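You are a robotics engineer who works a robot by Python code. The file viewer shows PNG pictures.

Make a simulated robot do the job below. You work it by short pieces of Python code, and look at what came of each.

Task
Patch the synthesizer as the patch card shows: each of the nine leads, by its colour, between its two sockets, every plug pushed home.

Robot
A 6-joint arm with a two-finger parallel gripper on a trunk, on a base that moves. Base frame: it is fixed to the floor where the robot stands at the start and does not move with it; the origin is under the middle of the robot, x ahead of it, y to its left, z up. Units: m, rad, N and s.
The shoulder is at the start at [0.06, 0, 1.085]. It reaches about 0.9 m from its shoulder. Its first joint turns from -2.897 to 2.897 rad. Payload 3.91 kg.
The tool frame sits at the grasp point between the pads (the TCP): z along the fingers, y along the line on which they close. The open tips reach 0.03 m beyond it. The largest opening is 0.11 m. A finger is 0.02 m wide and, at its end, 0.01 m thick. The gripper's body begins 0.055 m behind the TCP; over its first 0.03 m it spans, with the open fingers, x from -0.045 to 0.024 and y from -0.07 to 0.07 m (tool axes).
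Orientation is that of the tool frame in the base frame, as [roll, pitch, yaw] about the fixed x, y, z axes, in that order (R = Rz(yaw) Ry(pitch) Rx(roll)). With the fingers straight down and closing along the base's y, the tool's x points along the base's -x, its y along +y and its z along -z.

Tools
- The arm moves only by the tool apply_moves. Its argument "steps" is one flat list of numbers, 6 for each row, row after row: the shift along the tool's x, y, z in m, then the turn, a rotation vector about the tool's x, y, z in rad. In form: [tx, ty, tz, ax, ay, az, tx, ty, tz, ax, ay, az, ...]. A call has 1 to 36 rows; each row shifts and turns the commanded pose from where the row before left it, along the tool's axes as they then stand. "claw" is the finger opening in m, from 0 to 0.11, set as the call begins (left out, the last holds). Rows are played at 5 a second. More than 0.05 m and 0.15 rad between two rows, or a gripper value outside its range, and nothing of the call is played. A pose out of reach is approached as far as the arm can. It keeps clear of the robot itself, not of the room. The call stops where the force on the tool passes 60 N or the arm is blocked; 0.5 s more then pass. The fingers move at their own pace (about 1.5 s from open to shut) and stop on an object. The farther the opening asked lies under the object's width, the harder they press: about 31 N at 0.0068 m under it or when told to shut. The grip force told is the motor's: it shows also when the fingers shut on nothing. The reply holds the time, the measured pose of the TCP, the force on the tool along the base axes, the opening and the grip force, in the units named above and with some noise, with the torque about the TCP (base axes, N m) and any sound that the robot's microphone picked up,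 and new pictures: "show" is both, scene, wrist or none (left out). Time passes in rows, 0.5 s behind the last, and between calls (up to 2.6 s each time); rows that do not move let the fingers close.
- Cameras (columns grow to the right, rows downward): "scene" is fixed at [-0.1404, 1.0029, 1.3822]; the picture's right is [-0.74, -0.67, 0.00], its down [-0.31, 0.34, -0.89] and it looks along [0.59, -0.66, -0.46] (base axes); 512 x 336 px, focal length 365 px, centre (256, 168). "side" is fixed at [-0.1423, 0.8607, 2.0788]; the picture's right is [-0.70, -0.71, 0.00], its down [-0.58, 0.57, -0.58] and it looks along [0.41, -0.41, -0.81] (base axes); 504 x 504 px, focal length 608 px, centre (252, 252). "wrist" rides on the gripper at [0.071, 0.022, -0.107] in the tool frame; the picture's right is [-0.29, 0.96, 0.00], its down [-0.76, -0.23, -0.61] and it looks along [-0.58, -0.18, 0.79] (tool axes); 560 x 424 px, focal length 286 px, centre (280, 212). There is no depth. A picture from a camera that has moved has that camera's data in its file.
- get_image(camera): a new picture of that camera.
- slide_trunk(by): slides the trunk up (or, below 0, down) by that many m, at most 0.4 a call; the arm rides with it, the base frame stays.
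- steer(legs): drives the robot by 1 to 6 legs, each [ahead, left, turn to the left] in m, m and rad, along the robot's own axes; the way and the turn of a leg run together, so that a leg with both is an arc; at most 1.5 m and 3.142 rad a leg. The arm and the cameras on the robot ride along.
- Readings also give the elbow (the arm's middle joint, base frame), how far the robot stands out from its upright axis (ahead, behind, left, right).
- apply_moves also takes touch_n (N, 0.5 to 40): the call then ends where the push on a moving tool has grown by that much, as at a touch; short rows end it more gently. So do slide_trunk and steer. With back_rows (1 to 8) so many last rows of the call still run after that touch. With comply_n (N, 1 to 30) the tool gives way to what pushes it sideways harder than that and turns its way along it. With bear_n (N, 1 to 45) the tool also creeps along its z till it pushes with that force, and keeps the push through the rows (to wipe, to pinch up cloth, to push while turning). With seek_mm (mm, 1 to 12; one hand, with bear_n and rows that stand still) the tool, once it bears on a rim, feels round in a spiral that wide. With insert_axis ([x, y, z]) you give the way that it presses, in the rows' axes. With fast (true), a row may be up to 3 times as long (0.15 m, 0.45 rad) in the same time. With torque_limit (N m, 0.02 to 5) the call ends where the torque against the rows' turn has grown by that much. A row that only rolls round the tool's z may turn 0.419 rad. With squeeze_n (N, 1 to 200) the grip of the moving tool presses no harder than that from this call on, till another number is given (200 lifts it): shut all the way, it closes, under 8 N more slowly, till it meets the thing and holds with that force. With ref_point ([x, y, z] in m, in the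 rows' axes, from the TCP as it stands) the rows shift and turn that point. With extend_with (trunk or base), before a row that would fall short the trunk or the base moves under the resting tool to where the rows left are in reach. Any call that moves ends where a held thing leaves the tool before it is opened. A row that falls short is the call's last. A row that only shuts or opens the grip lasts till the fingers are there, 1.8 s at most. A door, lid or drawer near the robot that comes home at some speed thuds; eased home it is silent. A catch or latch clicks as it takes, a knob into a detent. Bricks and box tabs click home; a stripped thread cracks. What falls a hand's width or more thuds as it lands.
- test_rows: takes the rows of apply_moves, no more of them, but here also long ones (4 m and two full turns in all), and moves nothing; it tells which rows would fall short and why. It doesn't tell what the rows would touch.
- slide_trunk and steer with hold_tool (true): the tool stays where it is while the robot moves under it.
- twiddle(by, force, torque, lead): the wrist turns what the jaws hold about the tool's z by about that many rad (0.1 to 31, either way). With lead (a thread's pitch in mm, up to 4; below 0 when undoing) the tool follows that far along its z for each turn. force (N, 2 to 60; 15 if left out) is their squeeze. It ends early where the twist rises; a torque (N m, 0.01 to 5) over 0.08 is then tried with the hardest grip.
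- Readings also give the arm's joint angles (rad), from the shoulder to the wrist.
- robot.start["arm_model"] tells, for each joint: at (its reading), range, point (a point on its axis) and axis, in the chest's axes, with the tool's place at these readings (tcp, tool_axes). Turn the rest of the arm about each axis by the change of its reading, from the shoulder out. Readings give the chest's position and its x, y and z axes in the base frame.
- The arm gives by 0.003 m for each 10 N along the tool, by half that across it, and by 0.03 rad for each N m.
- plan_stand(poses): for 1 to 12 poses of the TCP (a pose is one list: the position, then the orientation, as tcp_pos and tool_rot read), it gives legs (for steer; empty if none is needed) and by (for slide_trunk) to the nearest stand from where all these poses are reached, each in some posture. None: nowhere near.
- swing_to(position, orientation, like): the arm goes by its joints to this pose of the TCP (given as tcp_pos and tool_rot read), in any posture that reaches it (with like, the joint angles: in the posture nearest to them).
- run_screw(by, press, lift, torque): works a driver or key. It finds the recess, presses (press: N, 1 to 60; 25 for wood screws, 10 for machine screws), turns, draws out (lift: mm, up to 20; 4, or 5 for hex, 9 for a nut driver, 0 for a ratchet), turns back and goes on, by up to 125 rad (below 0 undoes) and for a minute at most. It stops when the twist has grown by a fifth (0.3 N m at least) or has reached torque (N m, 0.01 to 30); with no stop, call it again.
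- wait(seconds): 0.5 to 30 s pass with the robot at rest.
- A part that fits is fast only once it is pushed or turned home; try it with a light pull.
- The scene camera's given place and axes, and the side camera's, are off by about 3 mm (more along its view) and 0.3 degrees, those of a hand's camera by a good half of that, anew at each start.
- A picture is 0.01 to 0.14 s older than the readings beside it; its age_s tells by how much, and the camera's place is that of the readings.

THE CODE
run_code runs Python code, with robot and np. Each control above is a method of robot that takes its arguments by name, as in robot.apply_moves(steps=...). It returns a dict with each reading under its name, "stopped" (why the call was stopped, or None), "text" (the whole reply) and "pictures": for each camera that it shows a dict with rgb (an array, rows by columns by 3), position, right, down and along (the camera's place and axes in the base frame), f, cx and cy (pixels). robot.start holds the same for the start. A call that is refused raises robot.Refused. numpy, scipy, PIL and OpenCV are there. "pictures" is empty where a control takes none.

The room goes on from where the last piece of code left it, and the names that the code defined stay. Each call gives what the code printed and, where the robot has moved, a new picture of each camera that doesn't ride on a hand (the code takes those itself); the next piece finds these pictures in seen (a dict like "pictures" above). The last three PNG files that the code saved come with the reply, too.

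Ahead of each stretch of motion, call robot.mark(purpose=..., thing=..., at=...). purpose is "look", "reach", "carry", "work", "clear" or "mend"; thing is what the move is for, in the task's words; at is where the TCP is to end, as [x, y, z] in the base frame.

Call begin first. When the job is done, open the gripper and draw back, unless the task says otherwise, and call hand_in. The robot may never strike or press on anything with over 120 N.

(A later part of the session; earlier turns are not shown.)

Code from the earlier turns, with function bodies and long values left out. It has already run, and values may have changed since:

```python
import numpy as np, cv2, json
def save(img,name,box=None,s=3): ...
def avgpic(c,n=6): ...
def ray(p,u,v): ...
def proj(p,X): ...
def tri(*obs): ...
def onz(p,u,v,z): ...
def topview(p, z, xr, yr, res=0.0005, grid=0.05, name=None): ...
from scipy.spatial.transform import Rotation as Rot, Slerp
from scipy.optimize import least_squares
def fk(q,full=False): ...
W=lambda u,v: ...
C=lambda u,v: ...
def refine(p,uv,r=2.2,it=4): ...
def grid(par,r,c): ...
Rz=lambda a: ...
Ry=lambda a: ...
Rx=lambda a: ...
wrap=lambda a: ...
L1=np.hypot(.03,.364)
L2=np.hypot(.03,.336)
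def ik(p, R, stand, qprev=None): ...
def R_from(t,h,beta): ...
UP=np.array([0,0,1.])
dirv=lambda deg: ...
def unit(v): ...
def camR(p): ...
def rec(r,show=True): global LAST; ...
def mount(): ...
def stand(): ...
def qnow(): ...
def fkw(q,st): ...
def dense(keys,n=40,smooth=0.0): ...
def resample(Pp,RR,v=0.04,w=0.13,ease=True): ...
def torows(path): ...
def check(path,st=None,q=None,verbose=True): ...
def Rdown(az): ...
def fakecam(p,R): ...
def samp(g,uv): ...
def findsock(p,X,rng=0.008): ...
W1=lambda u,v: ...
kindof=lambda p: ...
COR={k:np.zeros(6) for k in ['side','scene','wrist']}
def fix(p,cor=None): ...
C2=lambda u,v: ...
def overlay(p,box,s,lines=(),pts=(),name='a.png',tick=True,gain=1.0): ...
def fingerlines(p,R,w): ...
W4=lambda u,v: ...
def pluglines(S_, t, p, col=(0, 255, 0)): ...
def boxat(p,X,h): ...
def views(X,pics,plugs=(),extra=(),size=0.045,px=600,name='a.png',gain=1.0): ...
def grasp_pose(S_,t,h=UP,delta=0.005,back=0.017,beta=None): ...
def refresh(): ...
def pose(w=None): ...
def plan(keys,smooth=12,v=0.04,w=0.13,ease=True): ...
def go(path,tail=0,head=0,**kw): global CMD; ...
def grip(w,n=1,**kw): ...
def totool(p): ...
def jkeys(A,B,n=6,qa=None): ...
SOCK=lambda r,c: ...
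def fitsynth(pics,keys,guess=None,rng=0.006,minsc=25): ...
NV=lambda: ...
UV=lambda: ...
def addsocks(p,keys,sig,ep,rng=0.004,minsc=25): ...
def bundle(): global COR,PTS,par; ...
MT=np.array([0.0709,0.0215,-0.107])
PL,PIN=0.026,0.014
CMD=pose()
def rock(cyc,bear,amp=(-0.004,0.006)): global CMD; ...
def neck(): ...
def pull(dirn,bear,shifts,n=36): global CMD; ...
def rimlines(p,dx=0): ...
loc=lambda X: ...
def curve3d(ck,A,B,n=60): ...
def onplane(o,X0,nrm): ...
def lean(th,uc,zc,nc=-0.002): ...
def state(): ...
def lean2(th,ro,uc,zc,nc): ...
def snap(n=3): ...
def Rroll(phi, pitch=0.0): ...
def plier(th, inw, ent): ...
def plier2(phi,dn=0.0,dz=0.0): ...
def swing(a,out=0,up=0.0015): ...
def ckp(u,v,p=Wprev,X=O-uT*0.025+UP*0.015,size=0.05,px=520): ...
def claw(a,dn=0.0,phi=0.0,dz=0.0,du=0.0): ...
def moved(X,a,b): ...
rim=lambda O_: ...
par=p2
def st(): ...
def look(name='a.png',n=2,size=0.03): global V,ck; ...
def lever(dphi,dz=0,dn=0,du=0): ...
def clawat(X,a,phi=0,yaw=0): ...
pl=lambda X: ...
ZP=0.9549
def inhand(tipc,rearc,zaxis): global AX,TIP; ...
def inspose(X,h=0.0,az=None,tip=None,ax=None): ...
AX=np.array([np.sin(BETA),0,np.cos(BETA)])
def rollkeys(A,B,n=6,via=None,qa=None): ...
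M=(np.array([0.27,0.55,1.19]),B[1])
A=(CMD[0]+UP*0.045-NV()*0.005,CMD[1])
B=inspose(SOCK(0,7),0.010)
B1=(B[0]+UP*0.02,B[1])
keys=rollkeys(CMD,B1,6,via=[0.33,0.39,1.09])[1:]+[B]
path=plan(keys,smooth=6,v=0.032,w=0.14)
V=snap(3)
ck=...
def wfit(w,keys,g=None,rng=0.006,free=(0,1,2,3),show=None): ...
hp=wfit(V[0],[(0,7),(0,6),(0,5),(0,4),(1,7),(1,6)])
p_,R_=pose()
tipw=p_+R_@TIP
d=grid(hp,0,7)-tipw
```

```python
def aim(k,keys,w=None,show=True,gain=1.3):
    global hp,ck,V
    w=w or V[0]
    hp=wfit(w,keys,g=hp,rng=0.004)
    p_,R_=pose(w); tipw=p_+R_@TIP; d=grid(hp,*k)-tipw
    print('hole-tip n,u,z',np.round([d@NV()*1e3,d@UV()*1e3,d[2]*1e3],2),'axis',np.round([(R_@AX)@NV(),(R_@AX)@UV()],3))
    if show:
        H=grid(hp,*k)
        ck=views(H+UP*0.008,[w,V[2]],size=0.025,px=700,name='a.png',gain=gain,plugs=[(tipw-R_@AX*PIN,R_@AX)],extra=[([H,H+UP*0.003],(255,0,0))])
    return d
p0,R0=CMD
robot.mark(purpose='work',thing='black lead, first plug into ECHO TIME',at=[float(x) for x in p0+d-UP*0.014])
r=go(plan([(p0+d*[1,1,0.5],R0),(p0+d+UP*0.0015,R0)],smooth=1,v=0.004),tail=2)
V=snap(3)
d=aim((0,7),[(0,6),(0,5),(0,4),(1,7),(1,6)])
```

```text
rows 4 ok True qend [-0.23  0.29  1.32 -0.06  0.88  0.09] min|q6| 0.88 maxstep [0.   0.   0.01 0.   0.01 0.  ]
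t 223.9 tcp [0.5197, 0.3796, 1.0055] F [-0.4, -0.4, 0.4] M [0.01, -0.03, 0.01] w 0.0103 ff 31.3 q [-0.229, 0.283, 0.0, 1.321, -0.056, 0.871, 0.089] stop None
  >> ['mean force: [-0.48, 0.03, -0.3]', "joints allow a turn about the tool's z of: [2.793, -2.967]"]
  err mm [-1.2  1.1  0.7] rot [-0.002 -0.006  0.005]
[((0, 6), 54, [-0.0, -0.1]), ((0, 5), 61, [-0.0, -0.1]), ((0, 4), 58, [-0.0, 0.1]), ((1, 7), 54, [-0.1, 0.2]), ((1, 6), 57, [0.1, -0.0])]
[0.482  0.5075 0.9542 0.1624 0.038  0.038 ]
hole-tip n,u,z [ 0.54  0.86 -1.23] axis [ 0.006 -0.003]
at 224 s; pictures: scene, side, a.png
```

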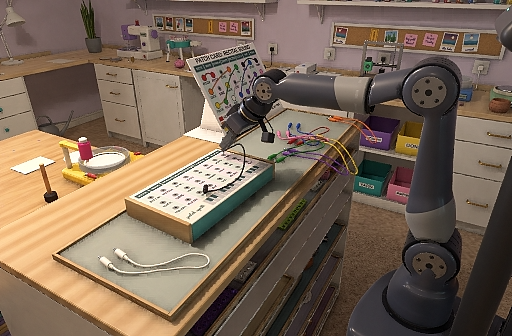

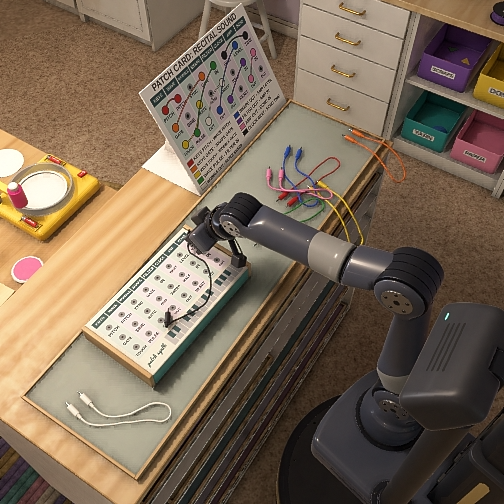

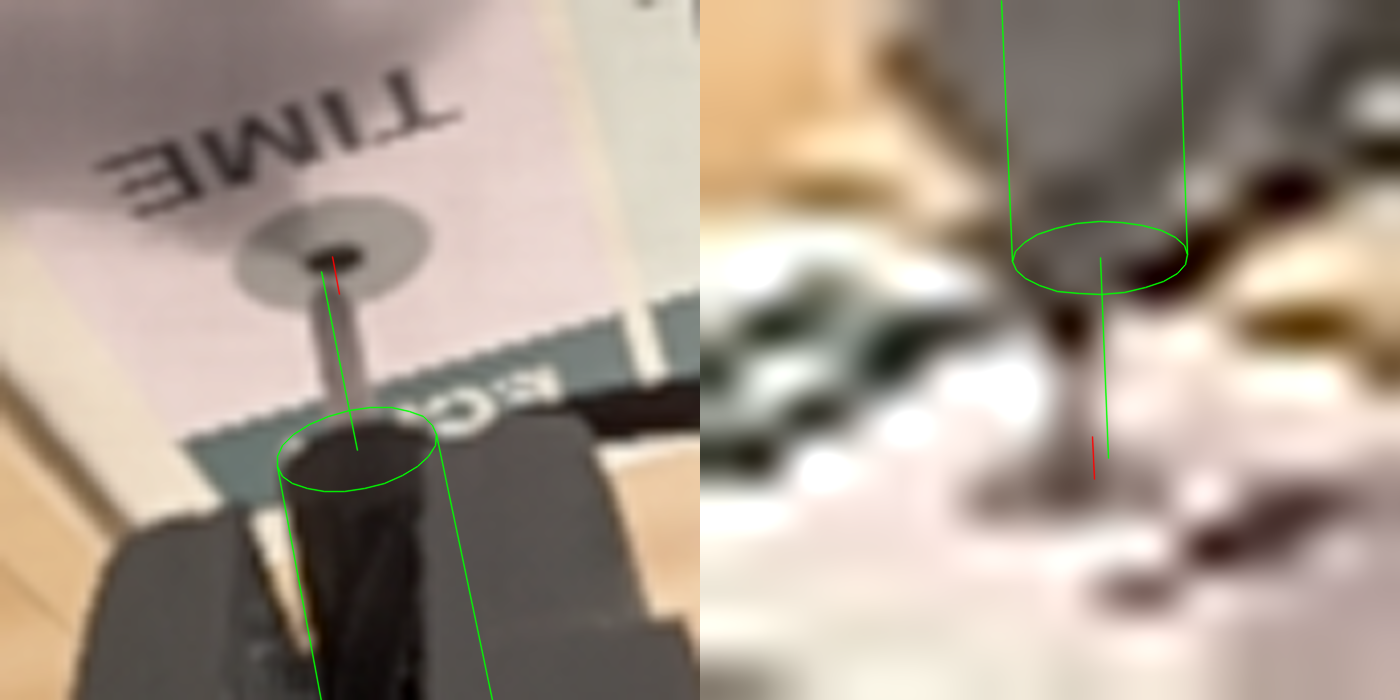

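```python
p0,R0=CMD
q0=p0+UV()*0.0009+NV()*0.0001
path=[CMD,(q0-UP*0.0005,R0)]+[(q0-UP*z/1000,R0) for z in np.arange(2,18.1,1.6)]
r=go(path,tail=0,touch_n=5)
V=snap(3)
d=aim((0,7),[(0,6),(0,5),(0,4),(1,7),(1,6)])
```

```text
rows 12 ok True qend [-0.23  0.29  1.36 -0.06  0.83  0.1 ] min|q6| 0.83 maxstep [0.   0.   0.   0.   0.01 0.01]
t 226.5 tcp [0.5212, 0.3799, 0.9956] F [0.7, -0.7, -1.1] M [-0.01, 0.01, 0.01] w 0.0103 ff 31.2 q [-0.23, 0.29, 0.0, 1.344, -0.059, 0.841, 0.093] stop stopped in row 11: the force on the tool changed by as much as was asked; the commanded pose now lies on the row's line, as far along as the tool got
  >> ["joints allow a turn about the tool's z of: [2.793, -2.967]", "stopped in row 11: the force on the tool changed by as much as was asked; the commanded pose now lies on the row's line, as far along as the tool got"]
  err mm [-0.7  1.2  7. ] rot [-0.002 -0.005  0.006]
[((0, 6), 50, [-0.1, -0.0]), ((0, 5), 57, [-0.0, -0.1]), ((0, 4), 55, [-0.0, -0.0]), ((1, 7), 47, [-0.1, 0.1]), ((1, 6), 45, [0.2, -0.0])]
[0.4813 0.5076 0.9535 0.1631 0.038  0.038 ]
hole-tip n,u,z [-0.43  0.12  9.88] axis [ 0.005 -0.003]
at 229 s; pictures: scene, side, a.png
```

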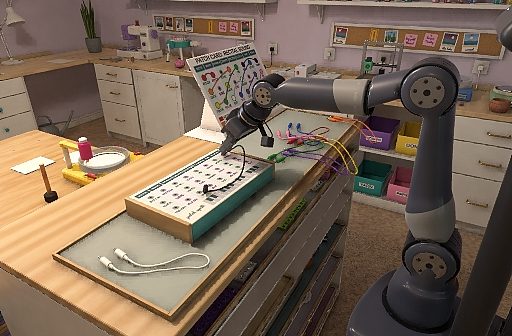

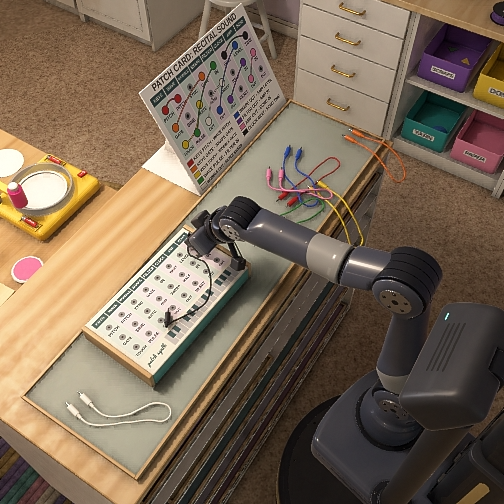

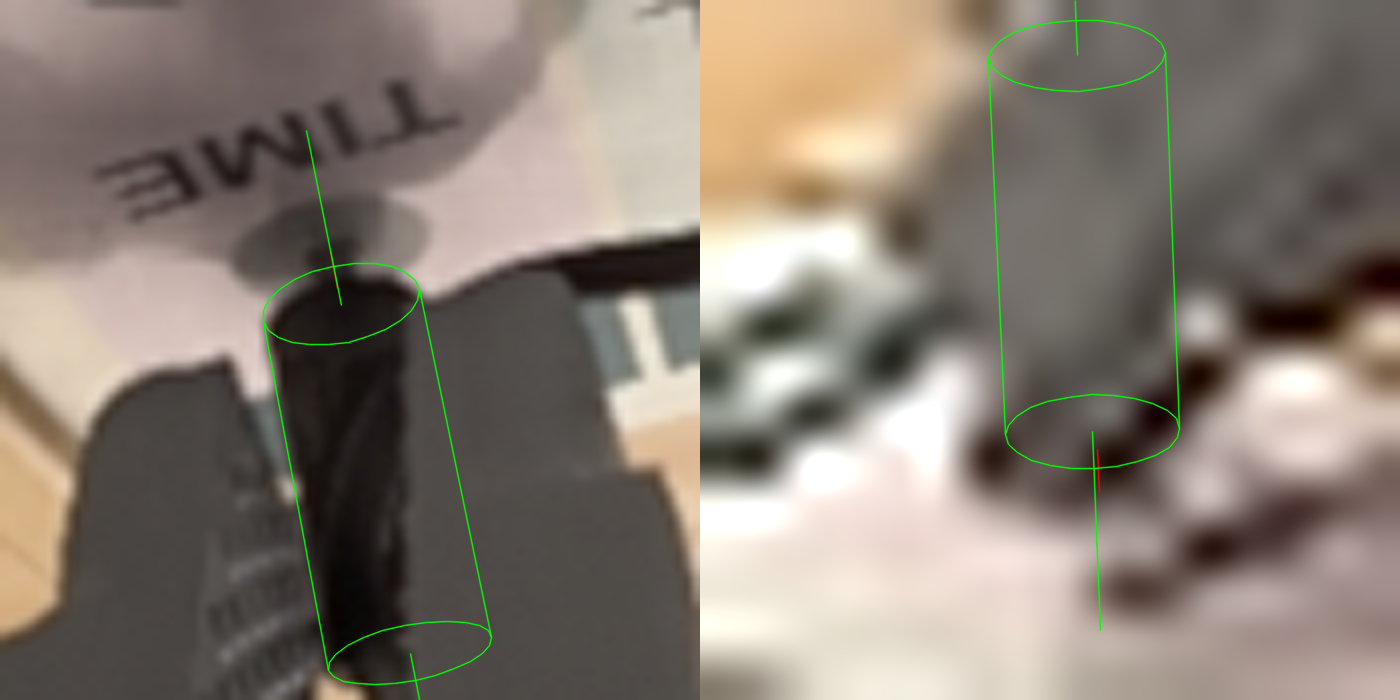

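```python
p0,R0=CMD
path=[CMD]+[(p0-UP*z/1000,R0) for z in np.arange(1.5,12.1,1.5)]
r=go(path,tail=0,touch_n=20)
V=snap(3)
d=aim((0,7),[(0,6),(0,5),(0,4),(1,7),(1,6)],gain=1.8)
```

```text
rows 8 ok True qend [-0.23  0.29  1.38 -0.06  0.81  0.1 ] min|q6| 0.81 maxstep [0.   0.   0.01 0.   0.   0.  ]
t 230.4 tcp [0.5209, 0.379, 0.9894] F [-2.4, -0.3, 10.5] M [0.0, -0.08, 0.03] w 0.0103 ff 30.4 q [-0.23, 0.29, 0.0, 1.367, -0.059, 0.808, 0.094] stop None
  >> ["joints allow a turn about the tool's z of: [2.793, -2.967]", 'heard: snap']
  err mm [-0.3 -0.7  7.4] rot [ 0.002 -0.011 -0.   ]
[((0, 6), 63, [-1.6, -3.4]), ((0, 5), 57, [-0.0, 0.0]), ((0, 4), 55, [0.1, -0.0]), ((1, 7), 42, [0.0, 0.1]), ((1, 6), 44, [0.2, 0.2])]
[0.4814 0.5069 0.9544 0.1662 0.038  0.038 ]
hole-tip n,u,z [-0.36  0.23 15.1 ] axis [ 0.015 -0.003]
at 231 s; pictures: scene, side, a.png
```

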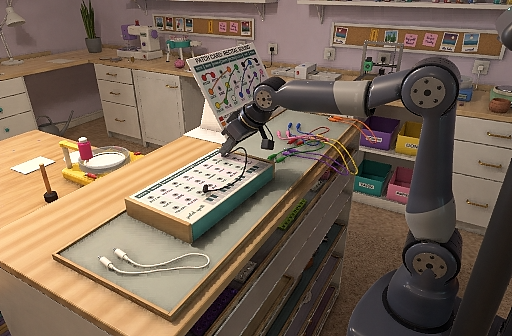

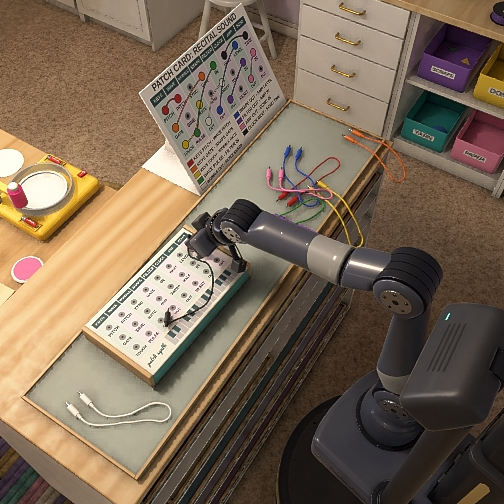

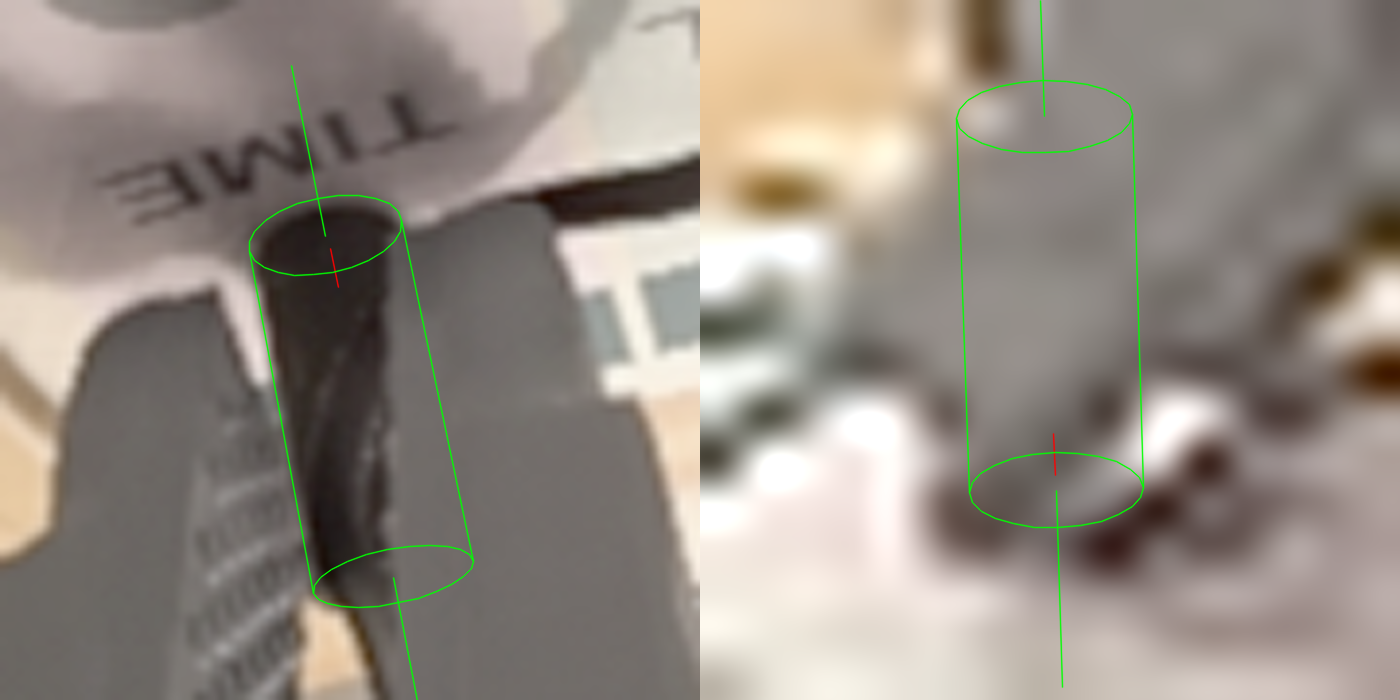

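```python
ck=views(SOCK(2.4,2.3)+UP*0.008,[V[1],V[2]],size=0.06,px=800,name='a.png',gain=1.2)
```

```text
at 231 s; pictures: a.png
```

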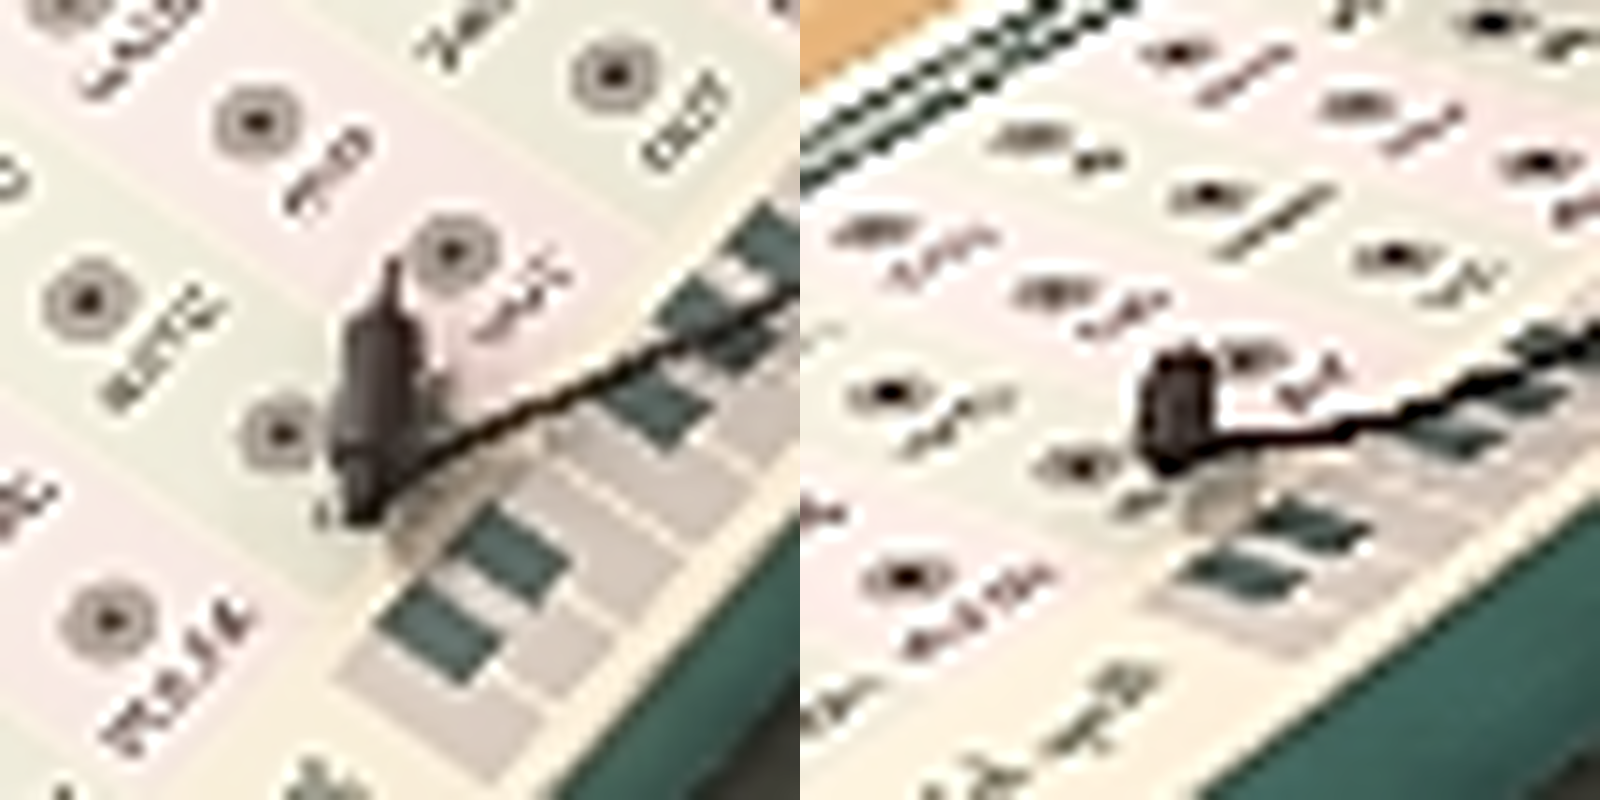

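```python
zc=ZP+0.0052
def plugfrom(shc,rearc,z):
    a=onz(*shc,z); b=onz(*rearc,z); t=unit(a-b); print('S',np.round(a,4),'az %.1f'%np.degrees(np.arctan2(t[1],t[0])),'len %.1f'%(np.linalg.norm(a-b)*1000)); return a,t
S,t=plugfrom(ck(386,322),ck(366,465),zc)
def pregrasp(S,t,up=0.035,bk=0.022):
    pg,Rg=grasp_pose(S,t); return (pg+UP*up-t*bk,Rg)
def leave(B,via=None,unload=0.005,w=0.022,n=6,ret=0.04,v=0.035,dry=False):
    global CMD
    p0,R0=CMD; p1=p0+UP*unload
    A=(p1+(-R0[:,2]*0.75+UP*0.45)*ret,R0)
    keys=[(p1,R0)]+rollkeys(A,B,n,via=via)
    path=[CMD,(p0+UP*unload*0.55,R0),(p1,R0)]+resample(*dense(keys,smooth=8),v=v,w=0.14)
    if dry: check(path); return path
    return go(path,tail=1,claw=w)
B=pregrasp(S,t)
path=leave(B,via=[0.40,0.50,1.15],dry=True)
print(np.round([p for p,R in path][::3],3)); print('cam z',np.round([(p+R@MT)[2] for p,R in path][::3],3))
```

```text
S [0.4373 0.538  0.9601] az -47.2 len 23.8
rows 23 ok True qend [-0.98  0.62  0.93 -0.9   1.77 -1.45] min|q6| 0.81 maxstep [0.05 0.04 0.05 0.05 0.1  0.1 ]
[[0.52  0.38  0.982]
 [0.52  0.38  0.987]
 [0.488 0.395 1.043]
 [0.461 0.431 1.069]
 [0.438 0.466 1.083]
 [0.42  0.5   1.083]
 [0.407 0.534 1.068]
 [0.4   0.566 1.034]]
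cam z [1.022 1.027 1.088 1.128 1.16  1.179 1.18  1.155]
at 231 s; pictures: none, as the robot has not moved
```

```python
robot.mark(purpose='reach',thing='black lead, second plug',at=[float(x) for x in grasp_pose(S,t)[0]])
r=leave(B,via=[0.40,0.50,1.15])
V=snap(3)
save(V[0]['rgb'],'w.png',None,2)
ck=views(S-t*0.012,V,size=0.04,px=600,name='a.png',gain=1.4)
ck2=views(SOCK(0,7)+UP*0.015,V[1:],size=0.06,px=600,name='b.png',gain=1.2)
```

```text
rows 23 ok True qend [-0.98  0.62  0.93 -0.9   1.77 -1.45] min|q6| 0.81 maxstep [0.05 0.04 0.05 0.05 0.1  0.1 ]
t 235.7 tcp [0.4015, 0.5808, 1.0174] F [0.1, -0.2, 1.0] M [0.0, 0.03, 0.02] w 0.0221 ff 0.1 q [-0.97, 0.618, 0.0, 0.916, -0.894, 1.772, -1.456] stop None
  >> ["joints allow a turn about the tool's z of: [4.363, -1.396]"]
  err mm [1.5 1.  2. ] rot [ 0.004  0.003 -0.001]
at 236 s; pictures: scene, side, w.png, a.png, b.png
```

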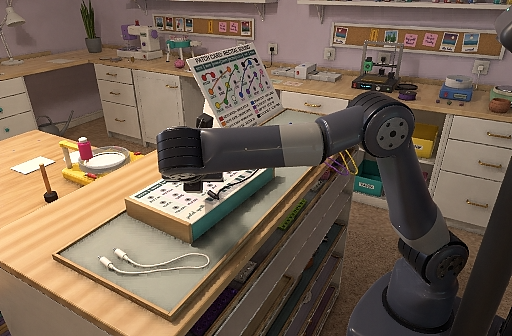

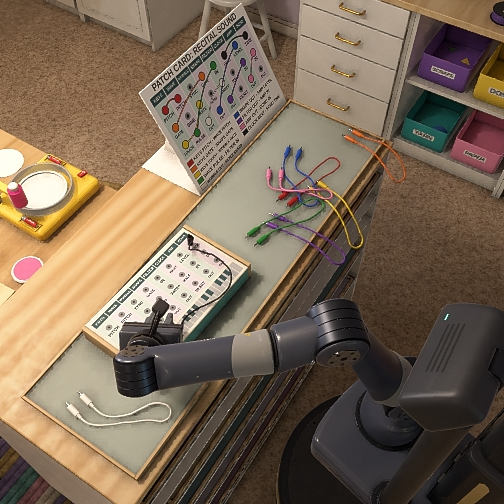

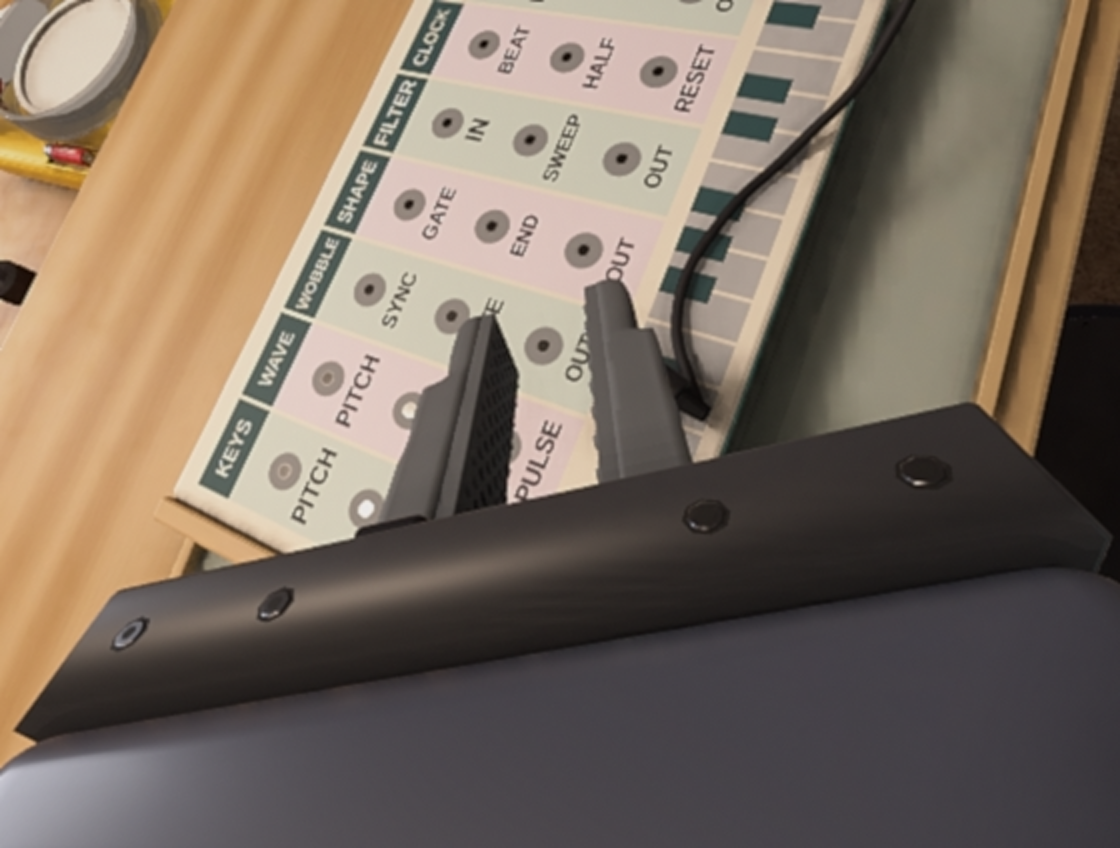

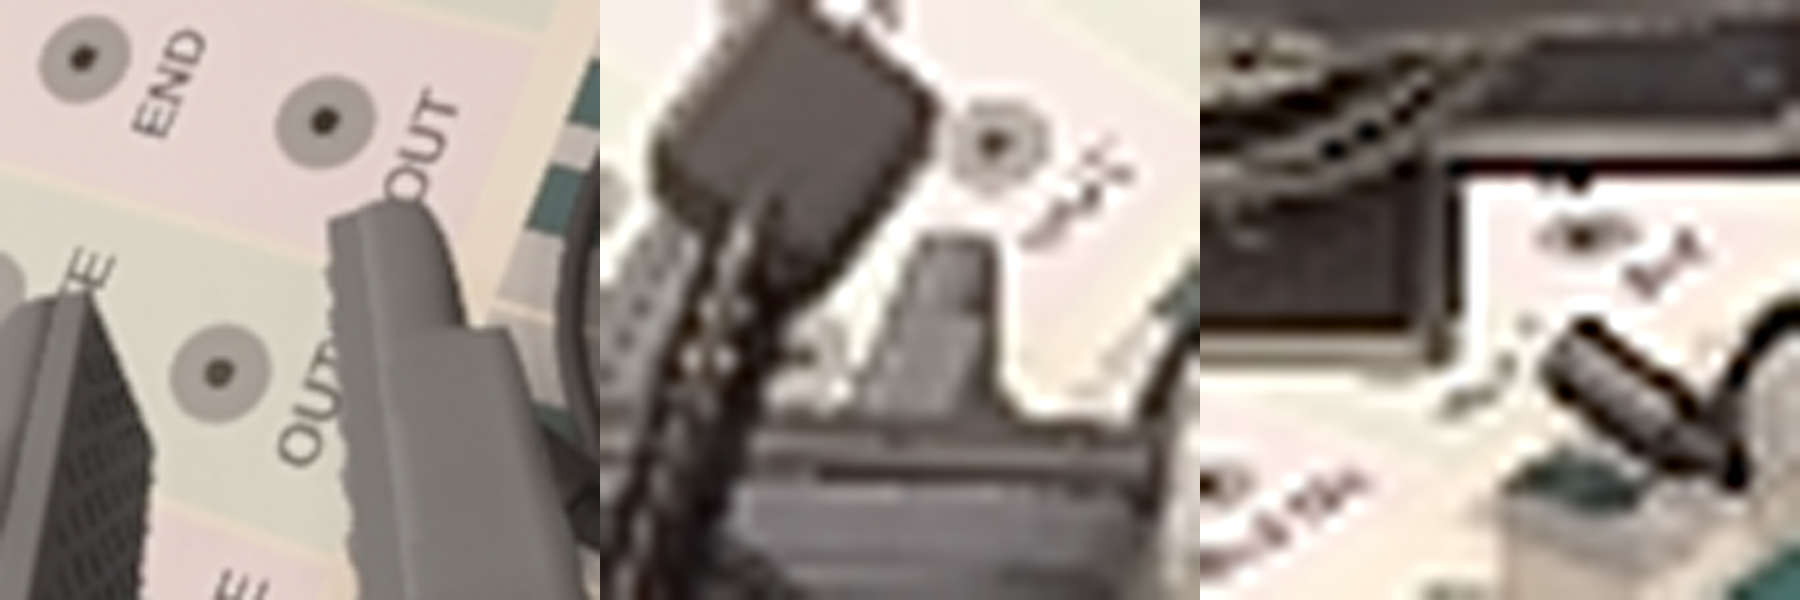

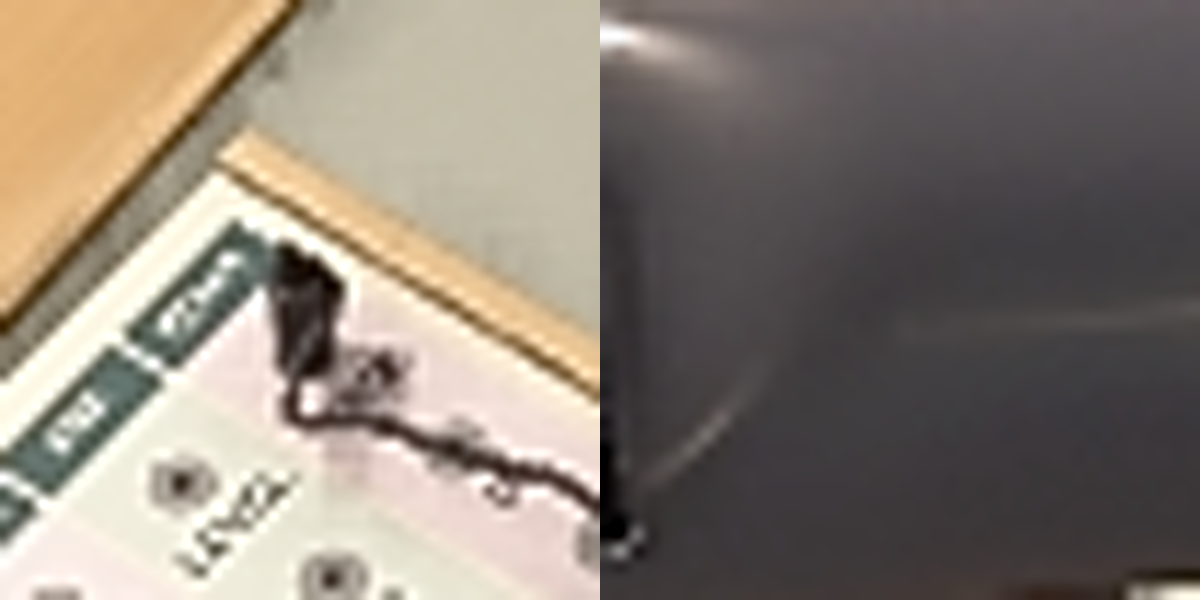

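```python
S,t=plugfrom(ck(1568,350),ck(1675,430),zc)
l=np.cross(UP,t)
pl=lambda X:np.round(np.array([(X-S)@t,(X-S)@l,X[2]-ZP])*1000,1)
fw=fix(V[0])
print('neck end (wrist)',pl(onz(fw,352,206,zc)),'(scene)',pl(onz(*ck(1738,475),zc)))
ck=views(S-t*0.015,[V[0],V[2]],plugs=[(S,t)],size=0.05,px=800,name='a.png',gain=1.5)
```

```text
S [0.414  0.5494 0.9601] az -9.2 len 25.0
neck end (wrist) [-38.3  -0.5   5.2] (scene) [-38.8  -0.3   5.2]
at 236 s; pictures: a.png
```

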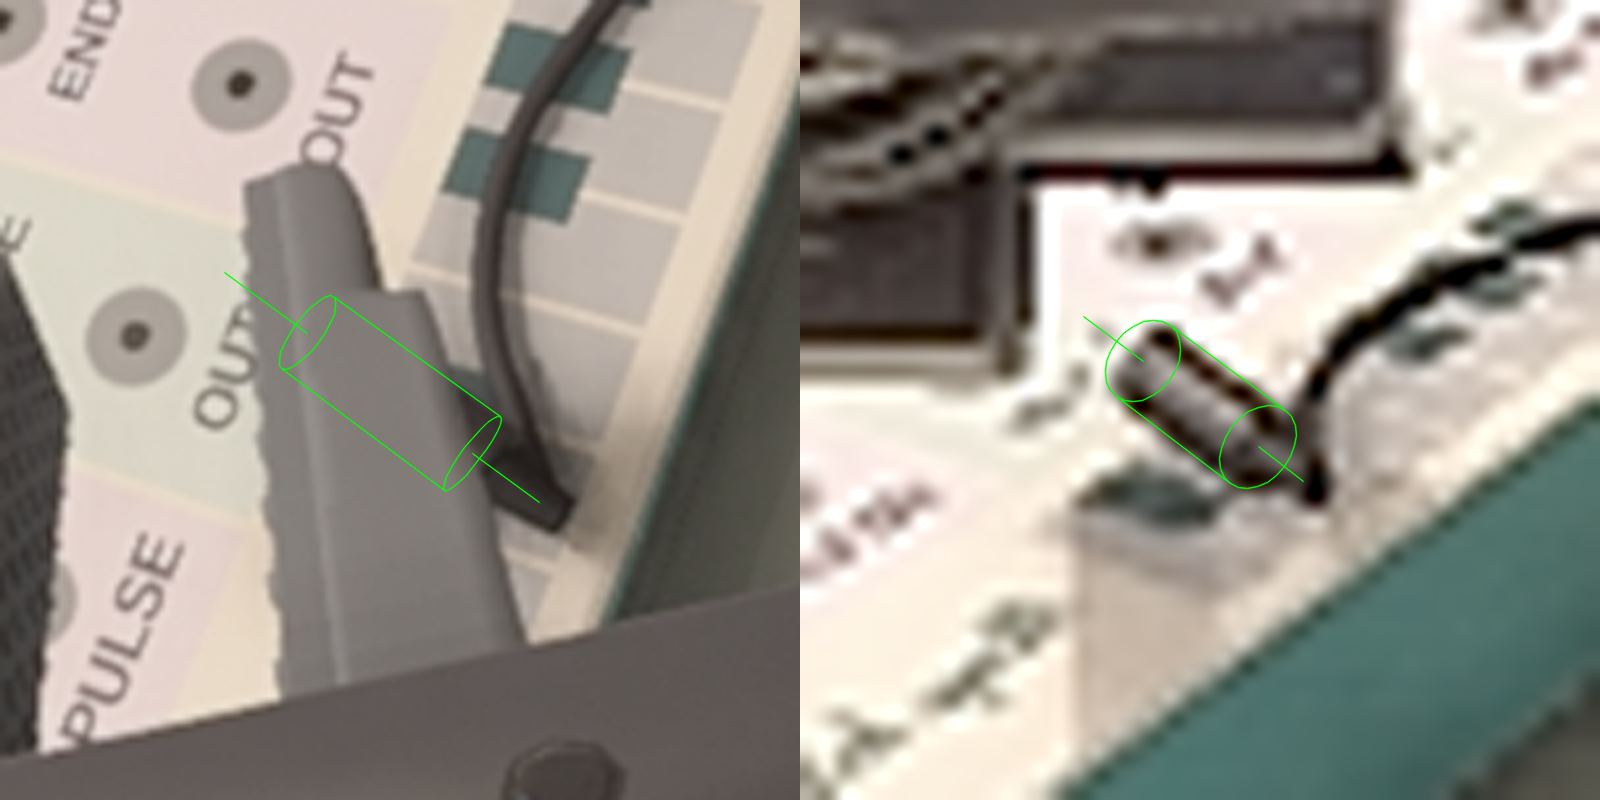

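```python
def gpose(S,t,back,hc,zs):
    # hc: height of the finger's low corner over the surface zs
    return grasp_pose(np.array([S[0],S[1],zs+hc]),unit(t*[1,1,0]),delta=0.0,back=back)
G=gpose(S,t,0.010,0.016,ZP)
p0,R0=CMD
path=plan([(0.5*(p0+G[0])+UP*0.006,Slerp([0,1],Rot.from_matrix([R0,G[1]]))(0.65).as_matrix()),G],smooth=8,v=0.02,w=0.13)
r=go(path,tail=1,claw=0.016)
V=snap(3)
p_,R_=pose(V[0]); print('corner',pl(p_+R_@np.array([-0.01,0,0.03])))
ck=views(S-t*0.012,[V[0],V[2]],plugs=[(S,t)],size=0.035,px=800,name='a.png',gain=1.5)
```

```text
rows 7 ok True qend [-0.93  0.26  1.48 -0.91  1.09 -1.73] min|q6| 1.09 maxstep [0.02 0.07 0.1  0.01 0.12 0.05]
t 237.4 tcp [0.3866, 0.5546, 0.9993] F [-0.5, -0.4, -0.2] M [0.02, -0.01, 0.01] w 0.0163 ff 0.0 q [-0.937, 0.258, 0.0, 1.475, -0.911, 1.105, -1.731] stop None
  >> ["joints allow a turn about the tool's z of: [4.712, -1.222]"]
  err mm [0.8 0.2 1.8] rot [ 0.001 -0.005 -0.004]
corner [-9.1  0.3 17.9]
at 237 s; pictures: scene, side, a.png
```

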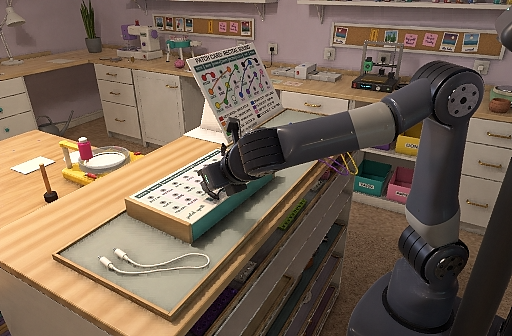

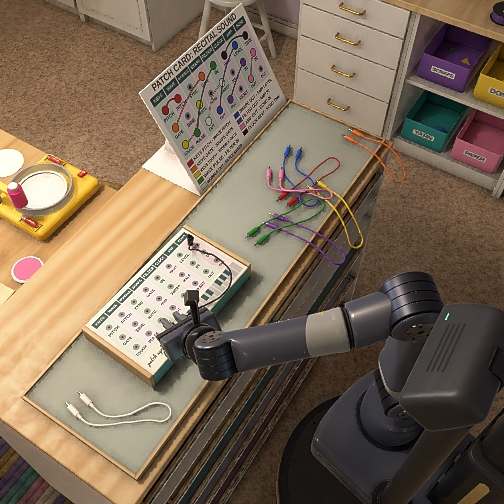

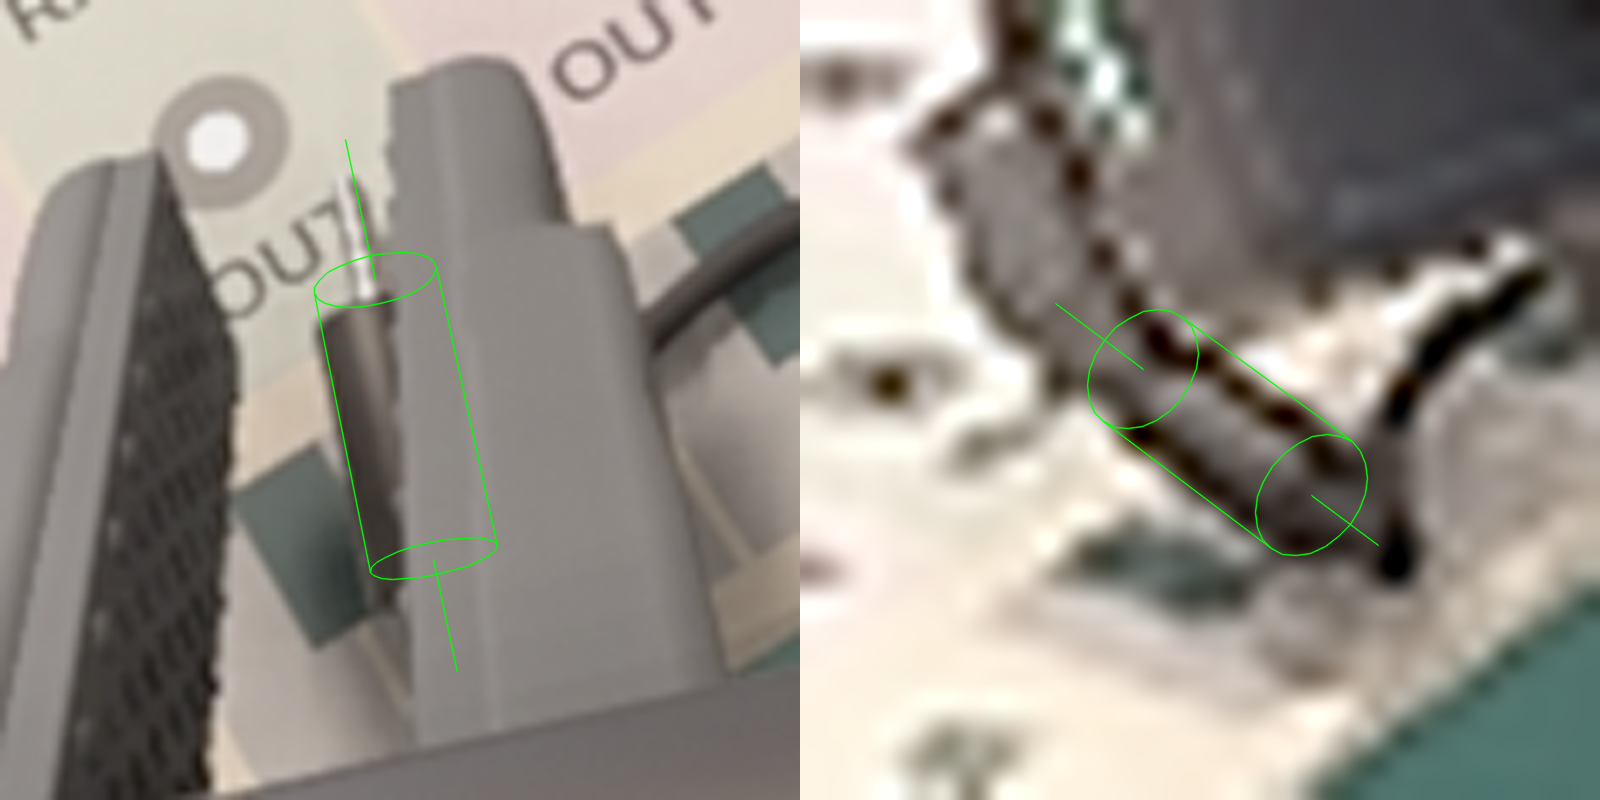

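```python
S=S-t*0.0035
keys=[gpose(S,t,0.008,0.004,ZP),gpose(S,t,0.009,0.0005,ZP),gpose(S,t,0.016,-0.0003,ZP)]
r=go(plan(keys,smooth=1,v=0.006),tail=0)
p_,R_=pose(); print('corner',pl(p_+R_@np.array([-0.01,0,0.03])))
r=grip(0.0,1)
V=snap(3)
p_,R_=pose(V[0]); print('corner',pl(p_+R_@np.array([-0.01,0,0.03])))
ck=views(S-t*0.012,[V[0],V[2]],size=0.035,px=800,name='a.png',gain=1.5)
```

```text
rows 5 ok True qend [-0.96  0.26  1.53 -0.93  1.08 -1.67] min|q6| 1.07 maxstep [0.01 0.   0.01 0.01 0.01 0.02]
t 238.7 tcp [0.3801, 0.5559, 0.9822] F [0.1, -0.4, 0.2] M [-0.01, -0.01, 0.04] w 0.0163 ff 0.1 q [-0.956, 0.262, 0.0, 1.522, -0.935, 1.089, -1.67] stop None
  >> ["joints allow a turn about the tool's z of: [4.538, -1.222]"]
  err mm [1.5 0.8 2.4] rot [ 0.001 -0.004 -0.005]
corner [-14.5   1.    2.2]
t 239.3 tcp [0.3797, 0.5559, 0.9826] F [-0.5, -0.1, 2.0] M [0.03, -0.02, 0.0] w 0.0105 ff 30.7 q [-0.955, 0.26, 0.0, 1.52, -0.929, 1.087, -1.676] stop None
  >> ['mean force: [0.01, 0.14, 0.56]', "joints allow a turn about the tool's z of: [4.538, -1.222]"]
corner [-14.8   1.9   2.1]
at 239 s; pictures: scene, side, a.png
```

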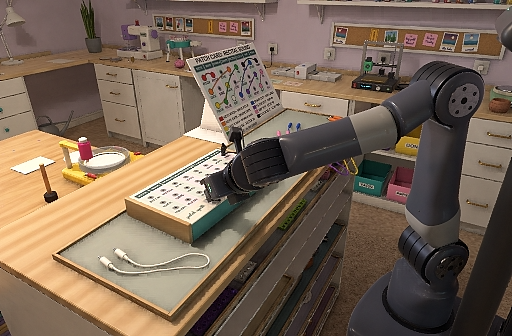

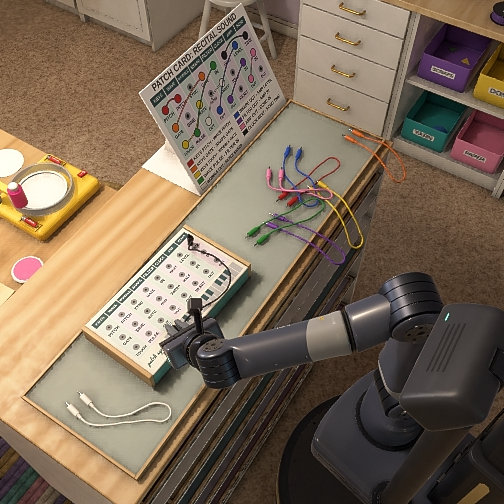

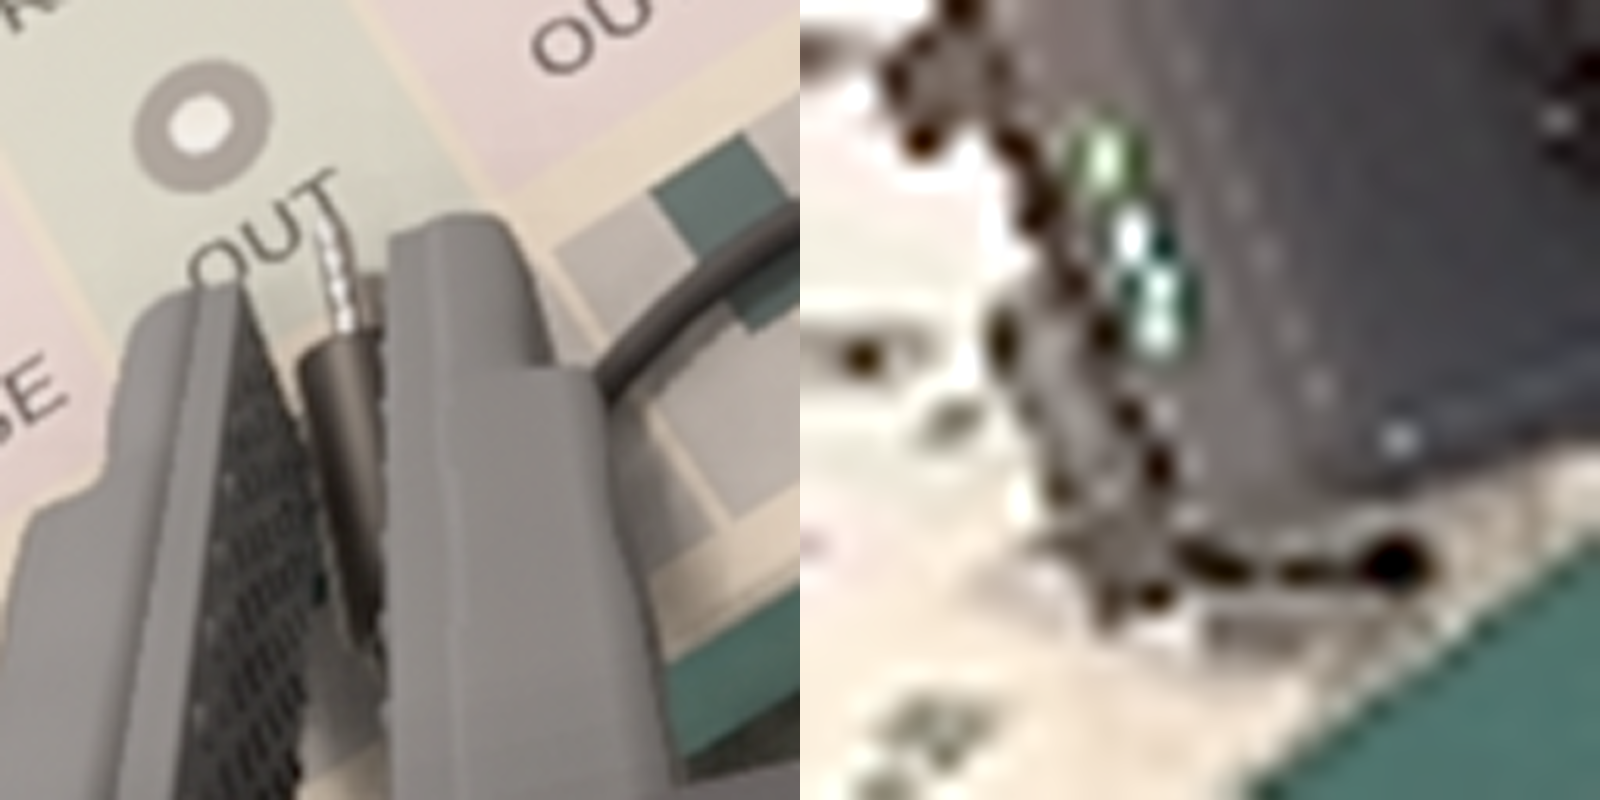

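```python
def inhand2(tipc,zaxis,beta=None):
    global TIP,AX
    f=tipc[0]; p_,R_=pose(V[0]); a=onz(*tipc,zaxis); TIP=R_.T@(a-p_)
    tt=unit(R_[:,2]*[1,1,0]); AX=R_.T@tt; AX[1]=0; AX=unit(AX)
    lo=np.array([0.01,0,0.03]); co=np.array([-0.01,0,0.03]); nrm=np.array([AX[2],0,-AX[0]])
    print('TIP',np.round(TIP*1000,1),'beta %.1f'%np.degrees(np.arctan2(AX[0],AX[2])),'tip beyond low corner %.1f'%((TIP-lo)@AX*1000),'depth of axis in pad %.1f'%((TIP-co)@nrm*1000))
inhand2(ck(325,210),zc)
T1=np.array([14.3,-1,52.6])/1000; print((T1-np.array([0.01,0,0.03]))@AX,(T1-np.array([-0.01,0,0.03]))@np.array([AX[2],0,-AX[0]]))
```

```text
TIP [ 6.6 -1.3 46.2] beta 38.0 tip beyond low corner 10.7 depth of axis in pad 3.0
0.020447749941317327 0.005207840230914561
at 239 s; pictures: none, as the robot has not moved
```

```python
print(L1+L2)
HS=lambda r,c:grid(hp,r,c)
hp=[0.4818,0.5070,0.9543,0.1628,0.038,0.038]
B=inspose(HS(0,5),0.008)
A=(CMD[0]+UP*0.05,CMD[1])
M=(np.array([0.56,0.475,1.15]),B[1])
keys=rollkeys(A,M,6,via=[0.42,0.52,1.20])+[(np.array([0.635,0.47,1.09]),B[1]),(np.array([0.61,0.47,1.035]),B[1]),(B[0]+UP*0.012+NV()*0.02,B[1]),B]
path=plan(keys,smooth=8,v=0.035,w=0.14); Q=check(path)
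print(np.round(Q[:,2],2))
```

```text
0.7025707985820568
rows 31 ok True qend [-0.41  0.32  1.29 -0.2   0.9   0.33] min|q6| 0.90 maxstep [0.03 0.1  0.22 0.04 0.13 0.11]
[1.52 1.49 1.41 1.35 1.3  1.24 1.19 1.14 1.08 1.03 0.98 0.93 0.88 0.83 0.79 0.75 0.7  0.66 0.63 0.59 0.56 0.54 0.51 0.49 0.45 0.41 0.55 0.77 0.95 1.11 1.24
 1.29]
at 239 s; pictures: none, as the robot has not moved
```

```python
robot.mark(purpose='carry',thing='black lead, second plug',at=[float(x) for x in B[0]])
r=go(path,tail=2)
V=snap(3)
save(V[0]['rgb'],'w.png',None,2)
save(V[1]['rgb'],'s.png',(70,180,290,400),4)
d=aim((0,5),[(0,6),(0,5),(0,4),(0,3),(1,5),(1,4)])
```

```text
rows 31 ok True qend [-0.41  0.32  1.29 -0.2   0.9   0.33] min|q6| 0.90 maxstep [0.03 0.1  0.22 0.04 0.13 0.11]
t 246.0 tcp [0.5059, 0.4554, 1.0049] F [0.6, -0.8, -1.5] M [0.01, 0.06, 0.02] w 0.0105 ff 31.3 q [-0.415, 0.314, 0.0, 1.283, -0.201, 0.902, 0.333] stop None
  >> ['mean force: [-0.22, -0.33, 0.25]', "joints allow a turn about the tool's z of: [2.618, -3.316]"]
  err mm [1.5 1.2 2.7] rot [ 0.002 -0.004 -0.003]
[((0, 6), 55, [-0.1, 0.1]), ((0, 5), 52, [-0.0, -0.2]), ((0, 4), 52, [0.0, -0.2]), ((0, 3), 60, [-0.0, -0.1]), ((1, 5), 48, [0.0, 0.2]), ((1, 4), 56, [0.1, 0.1])]
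[0.4833 0.5078 0.9543 0.1615 0.038  0.038 ]
hole-tip n,u,z [ -0.26  -0.42 -10.73] axis [0.004 0.002]
at 246 s; pictures: scene, side, w.png, s.png, a.png
```

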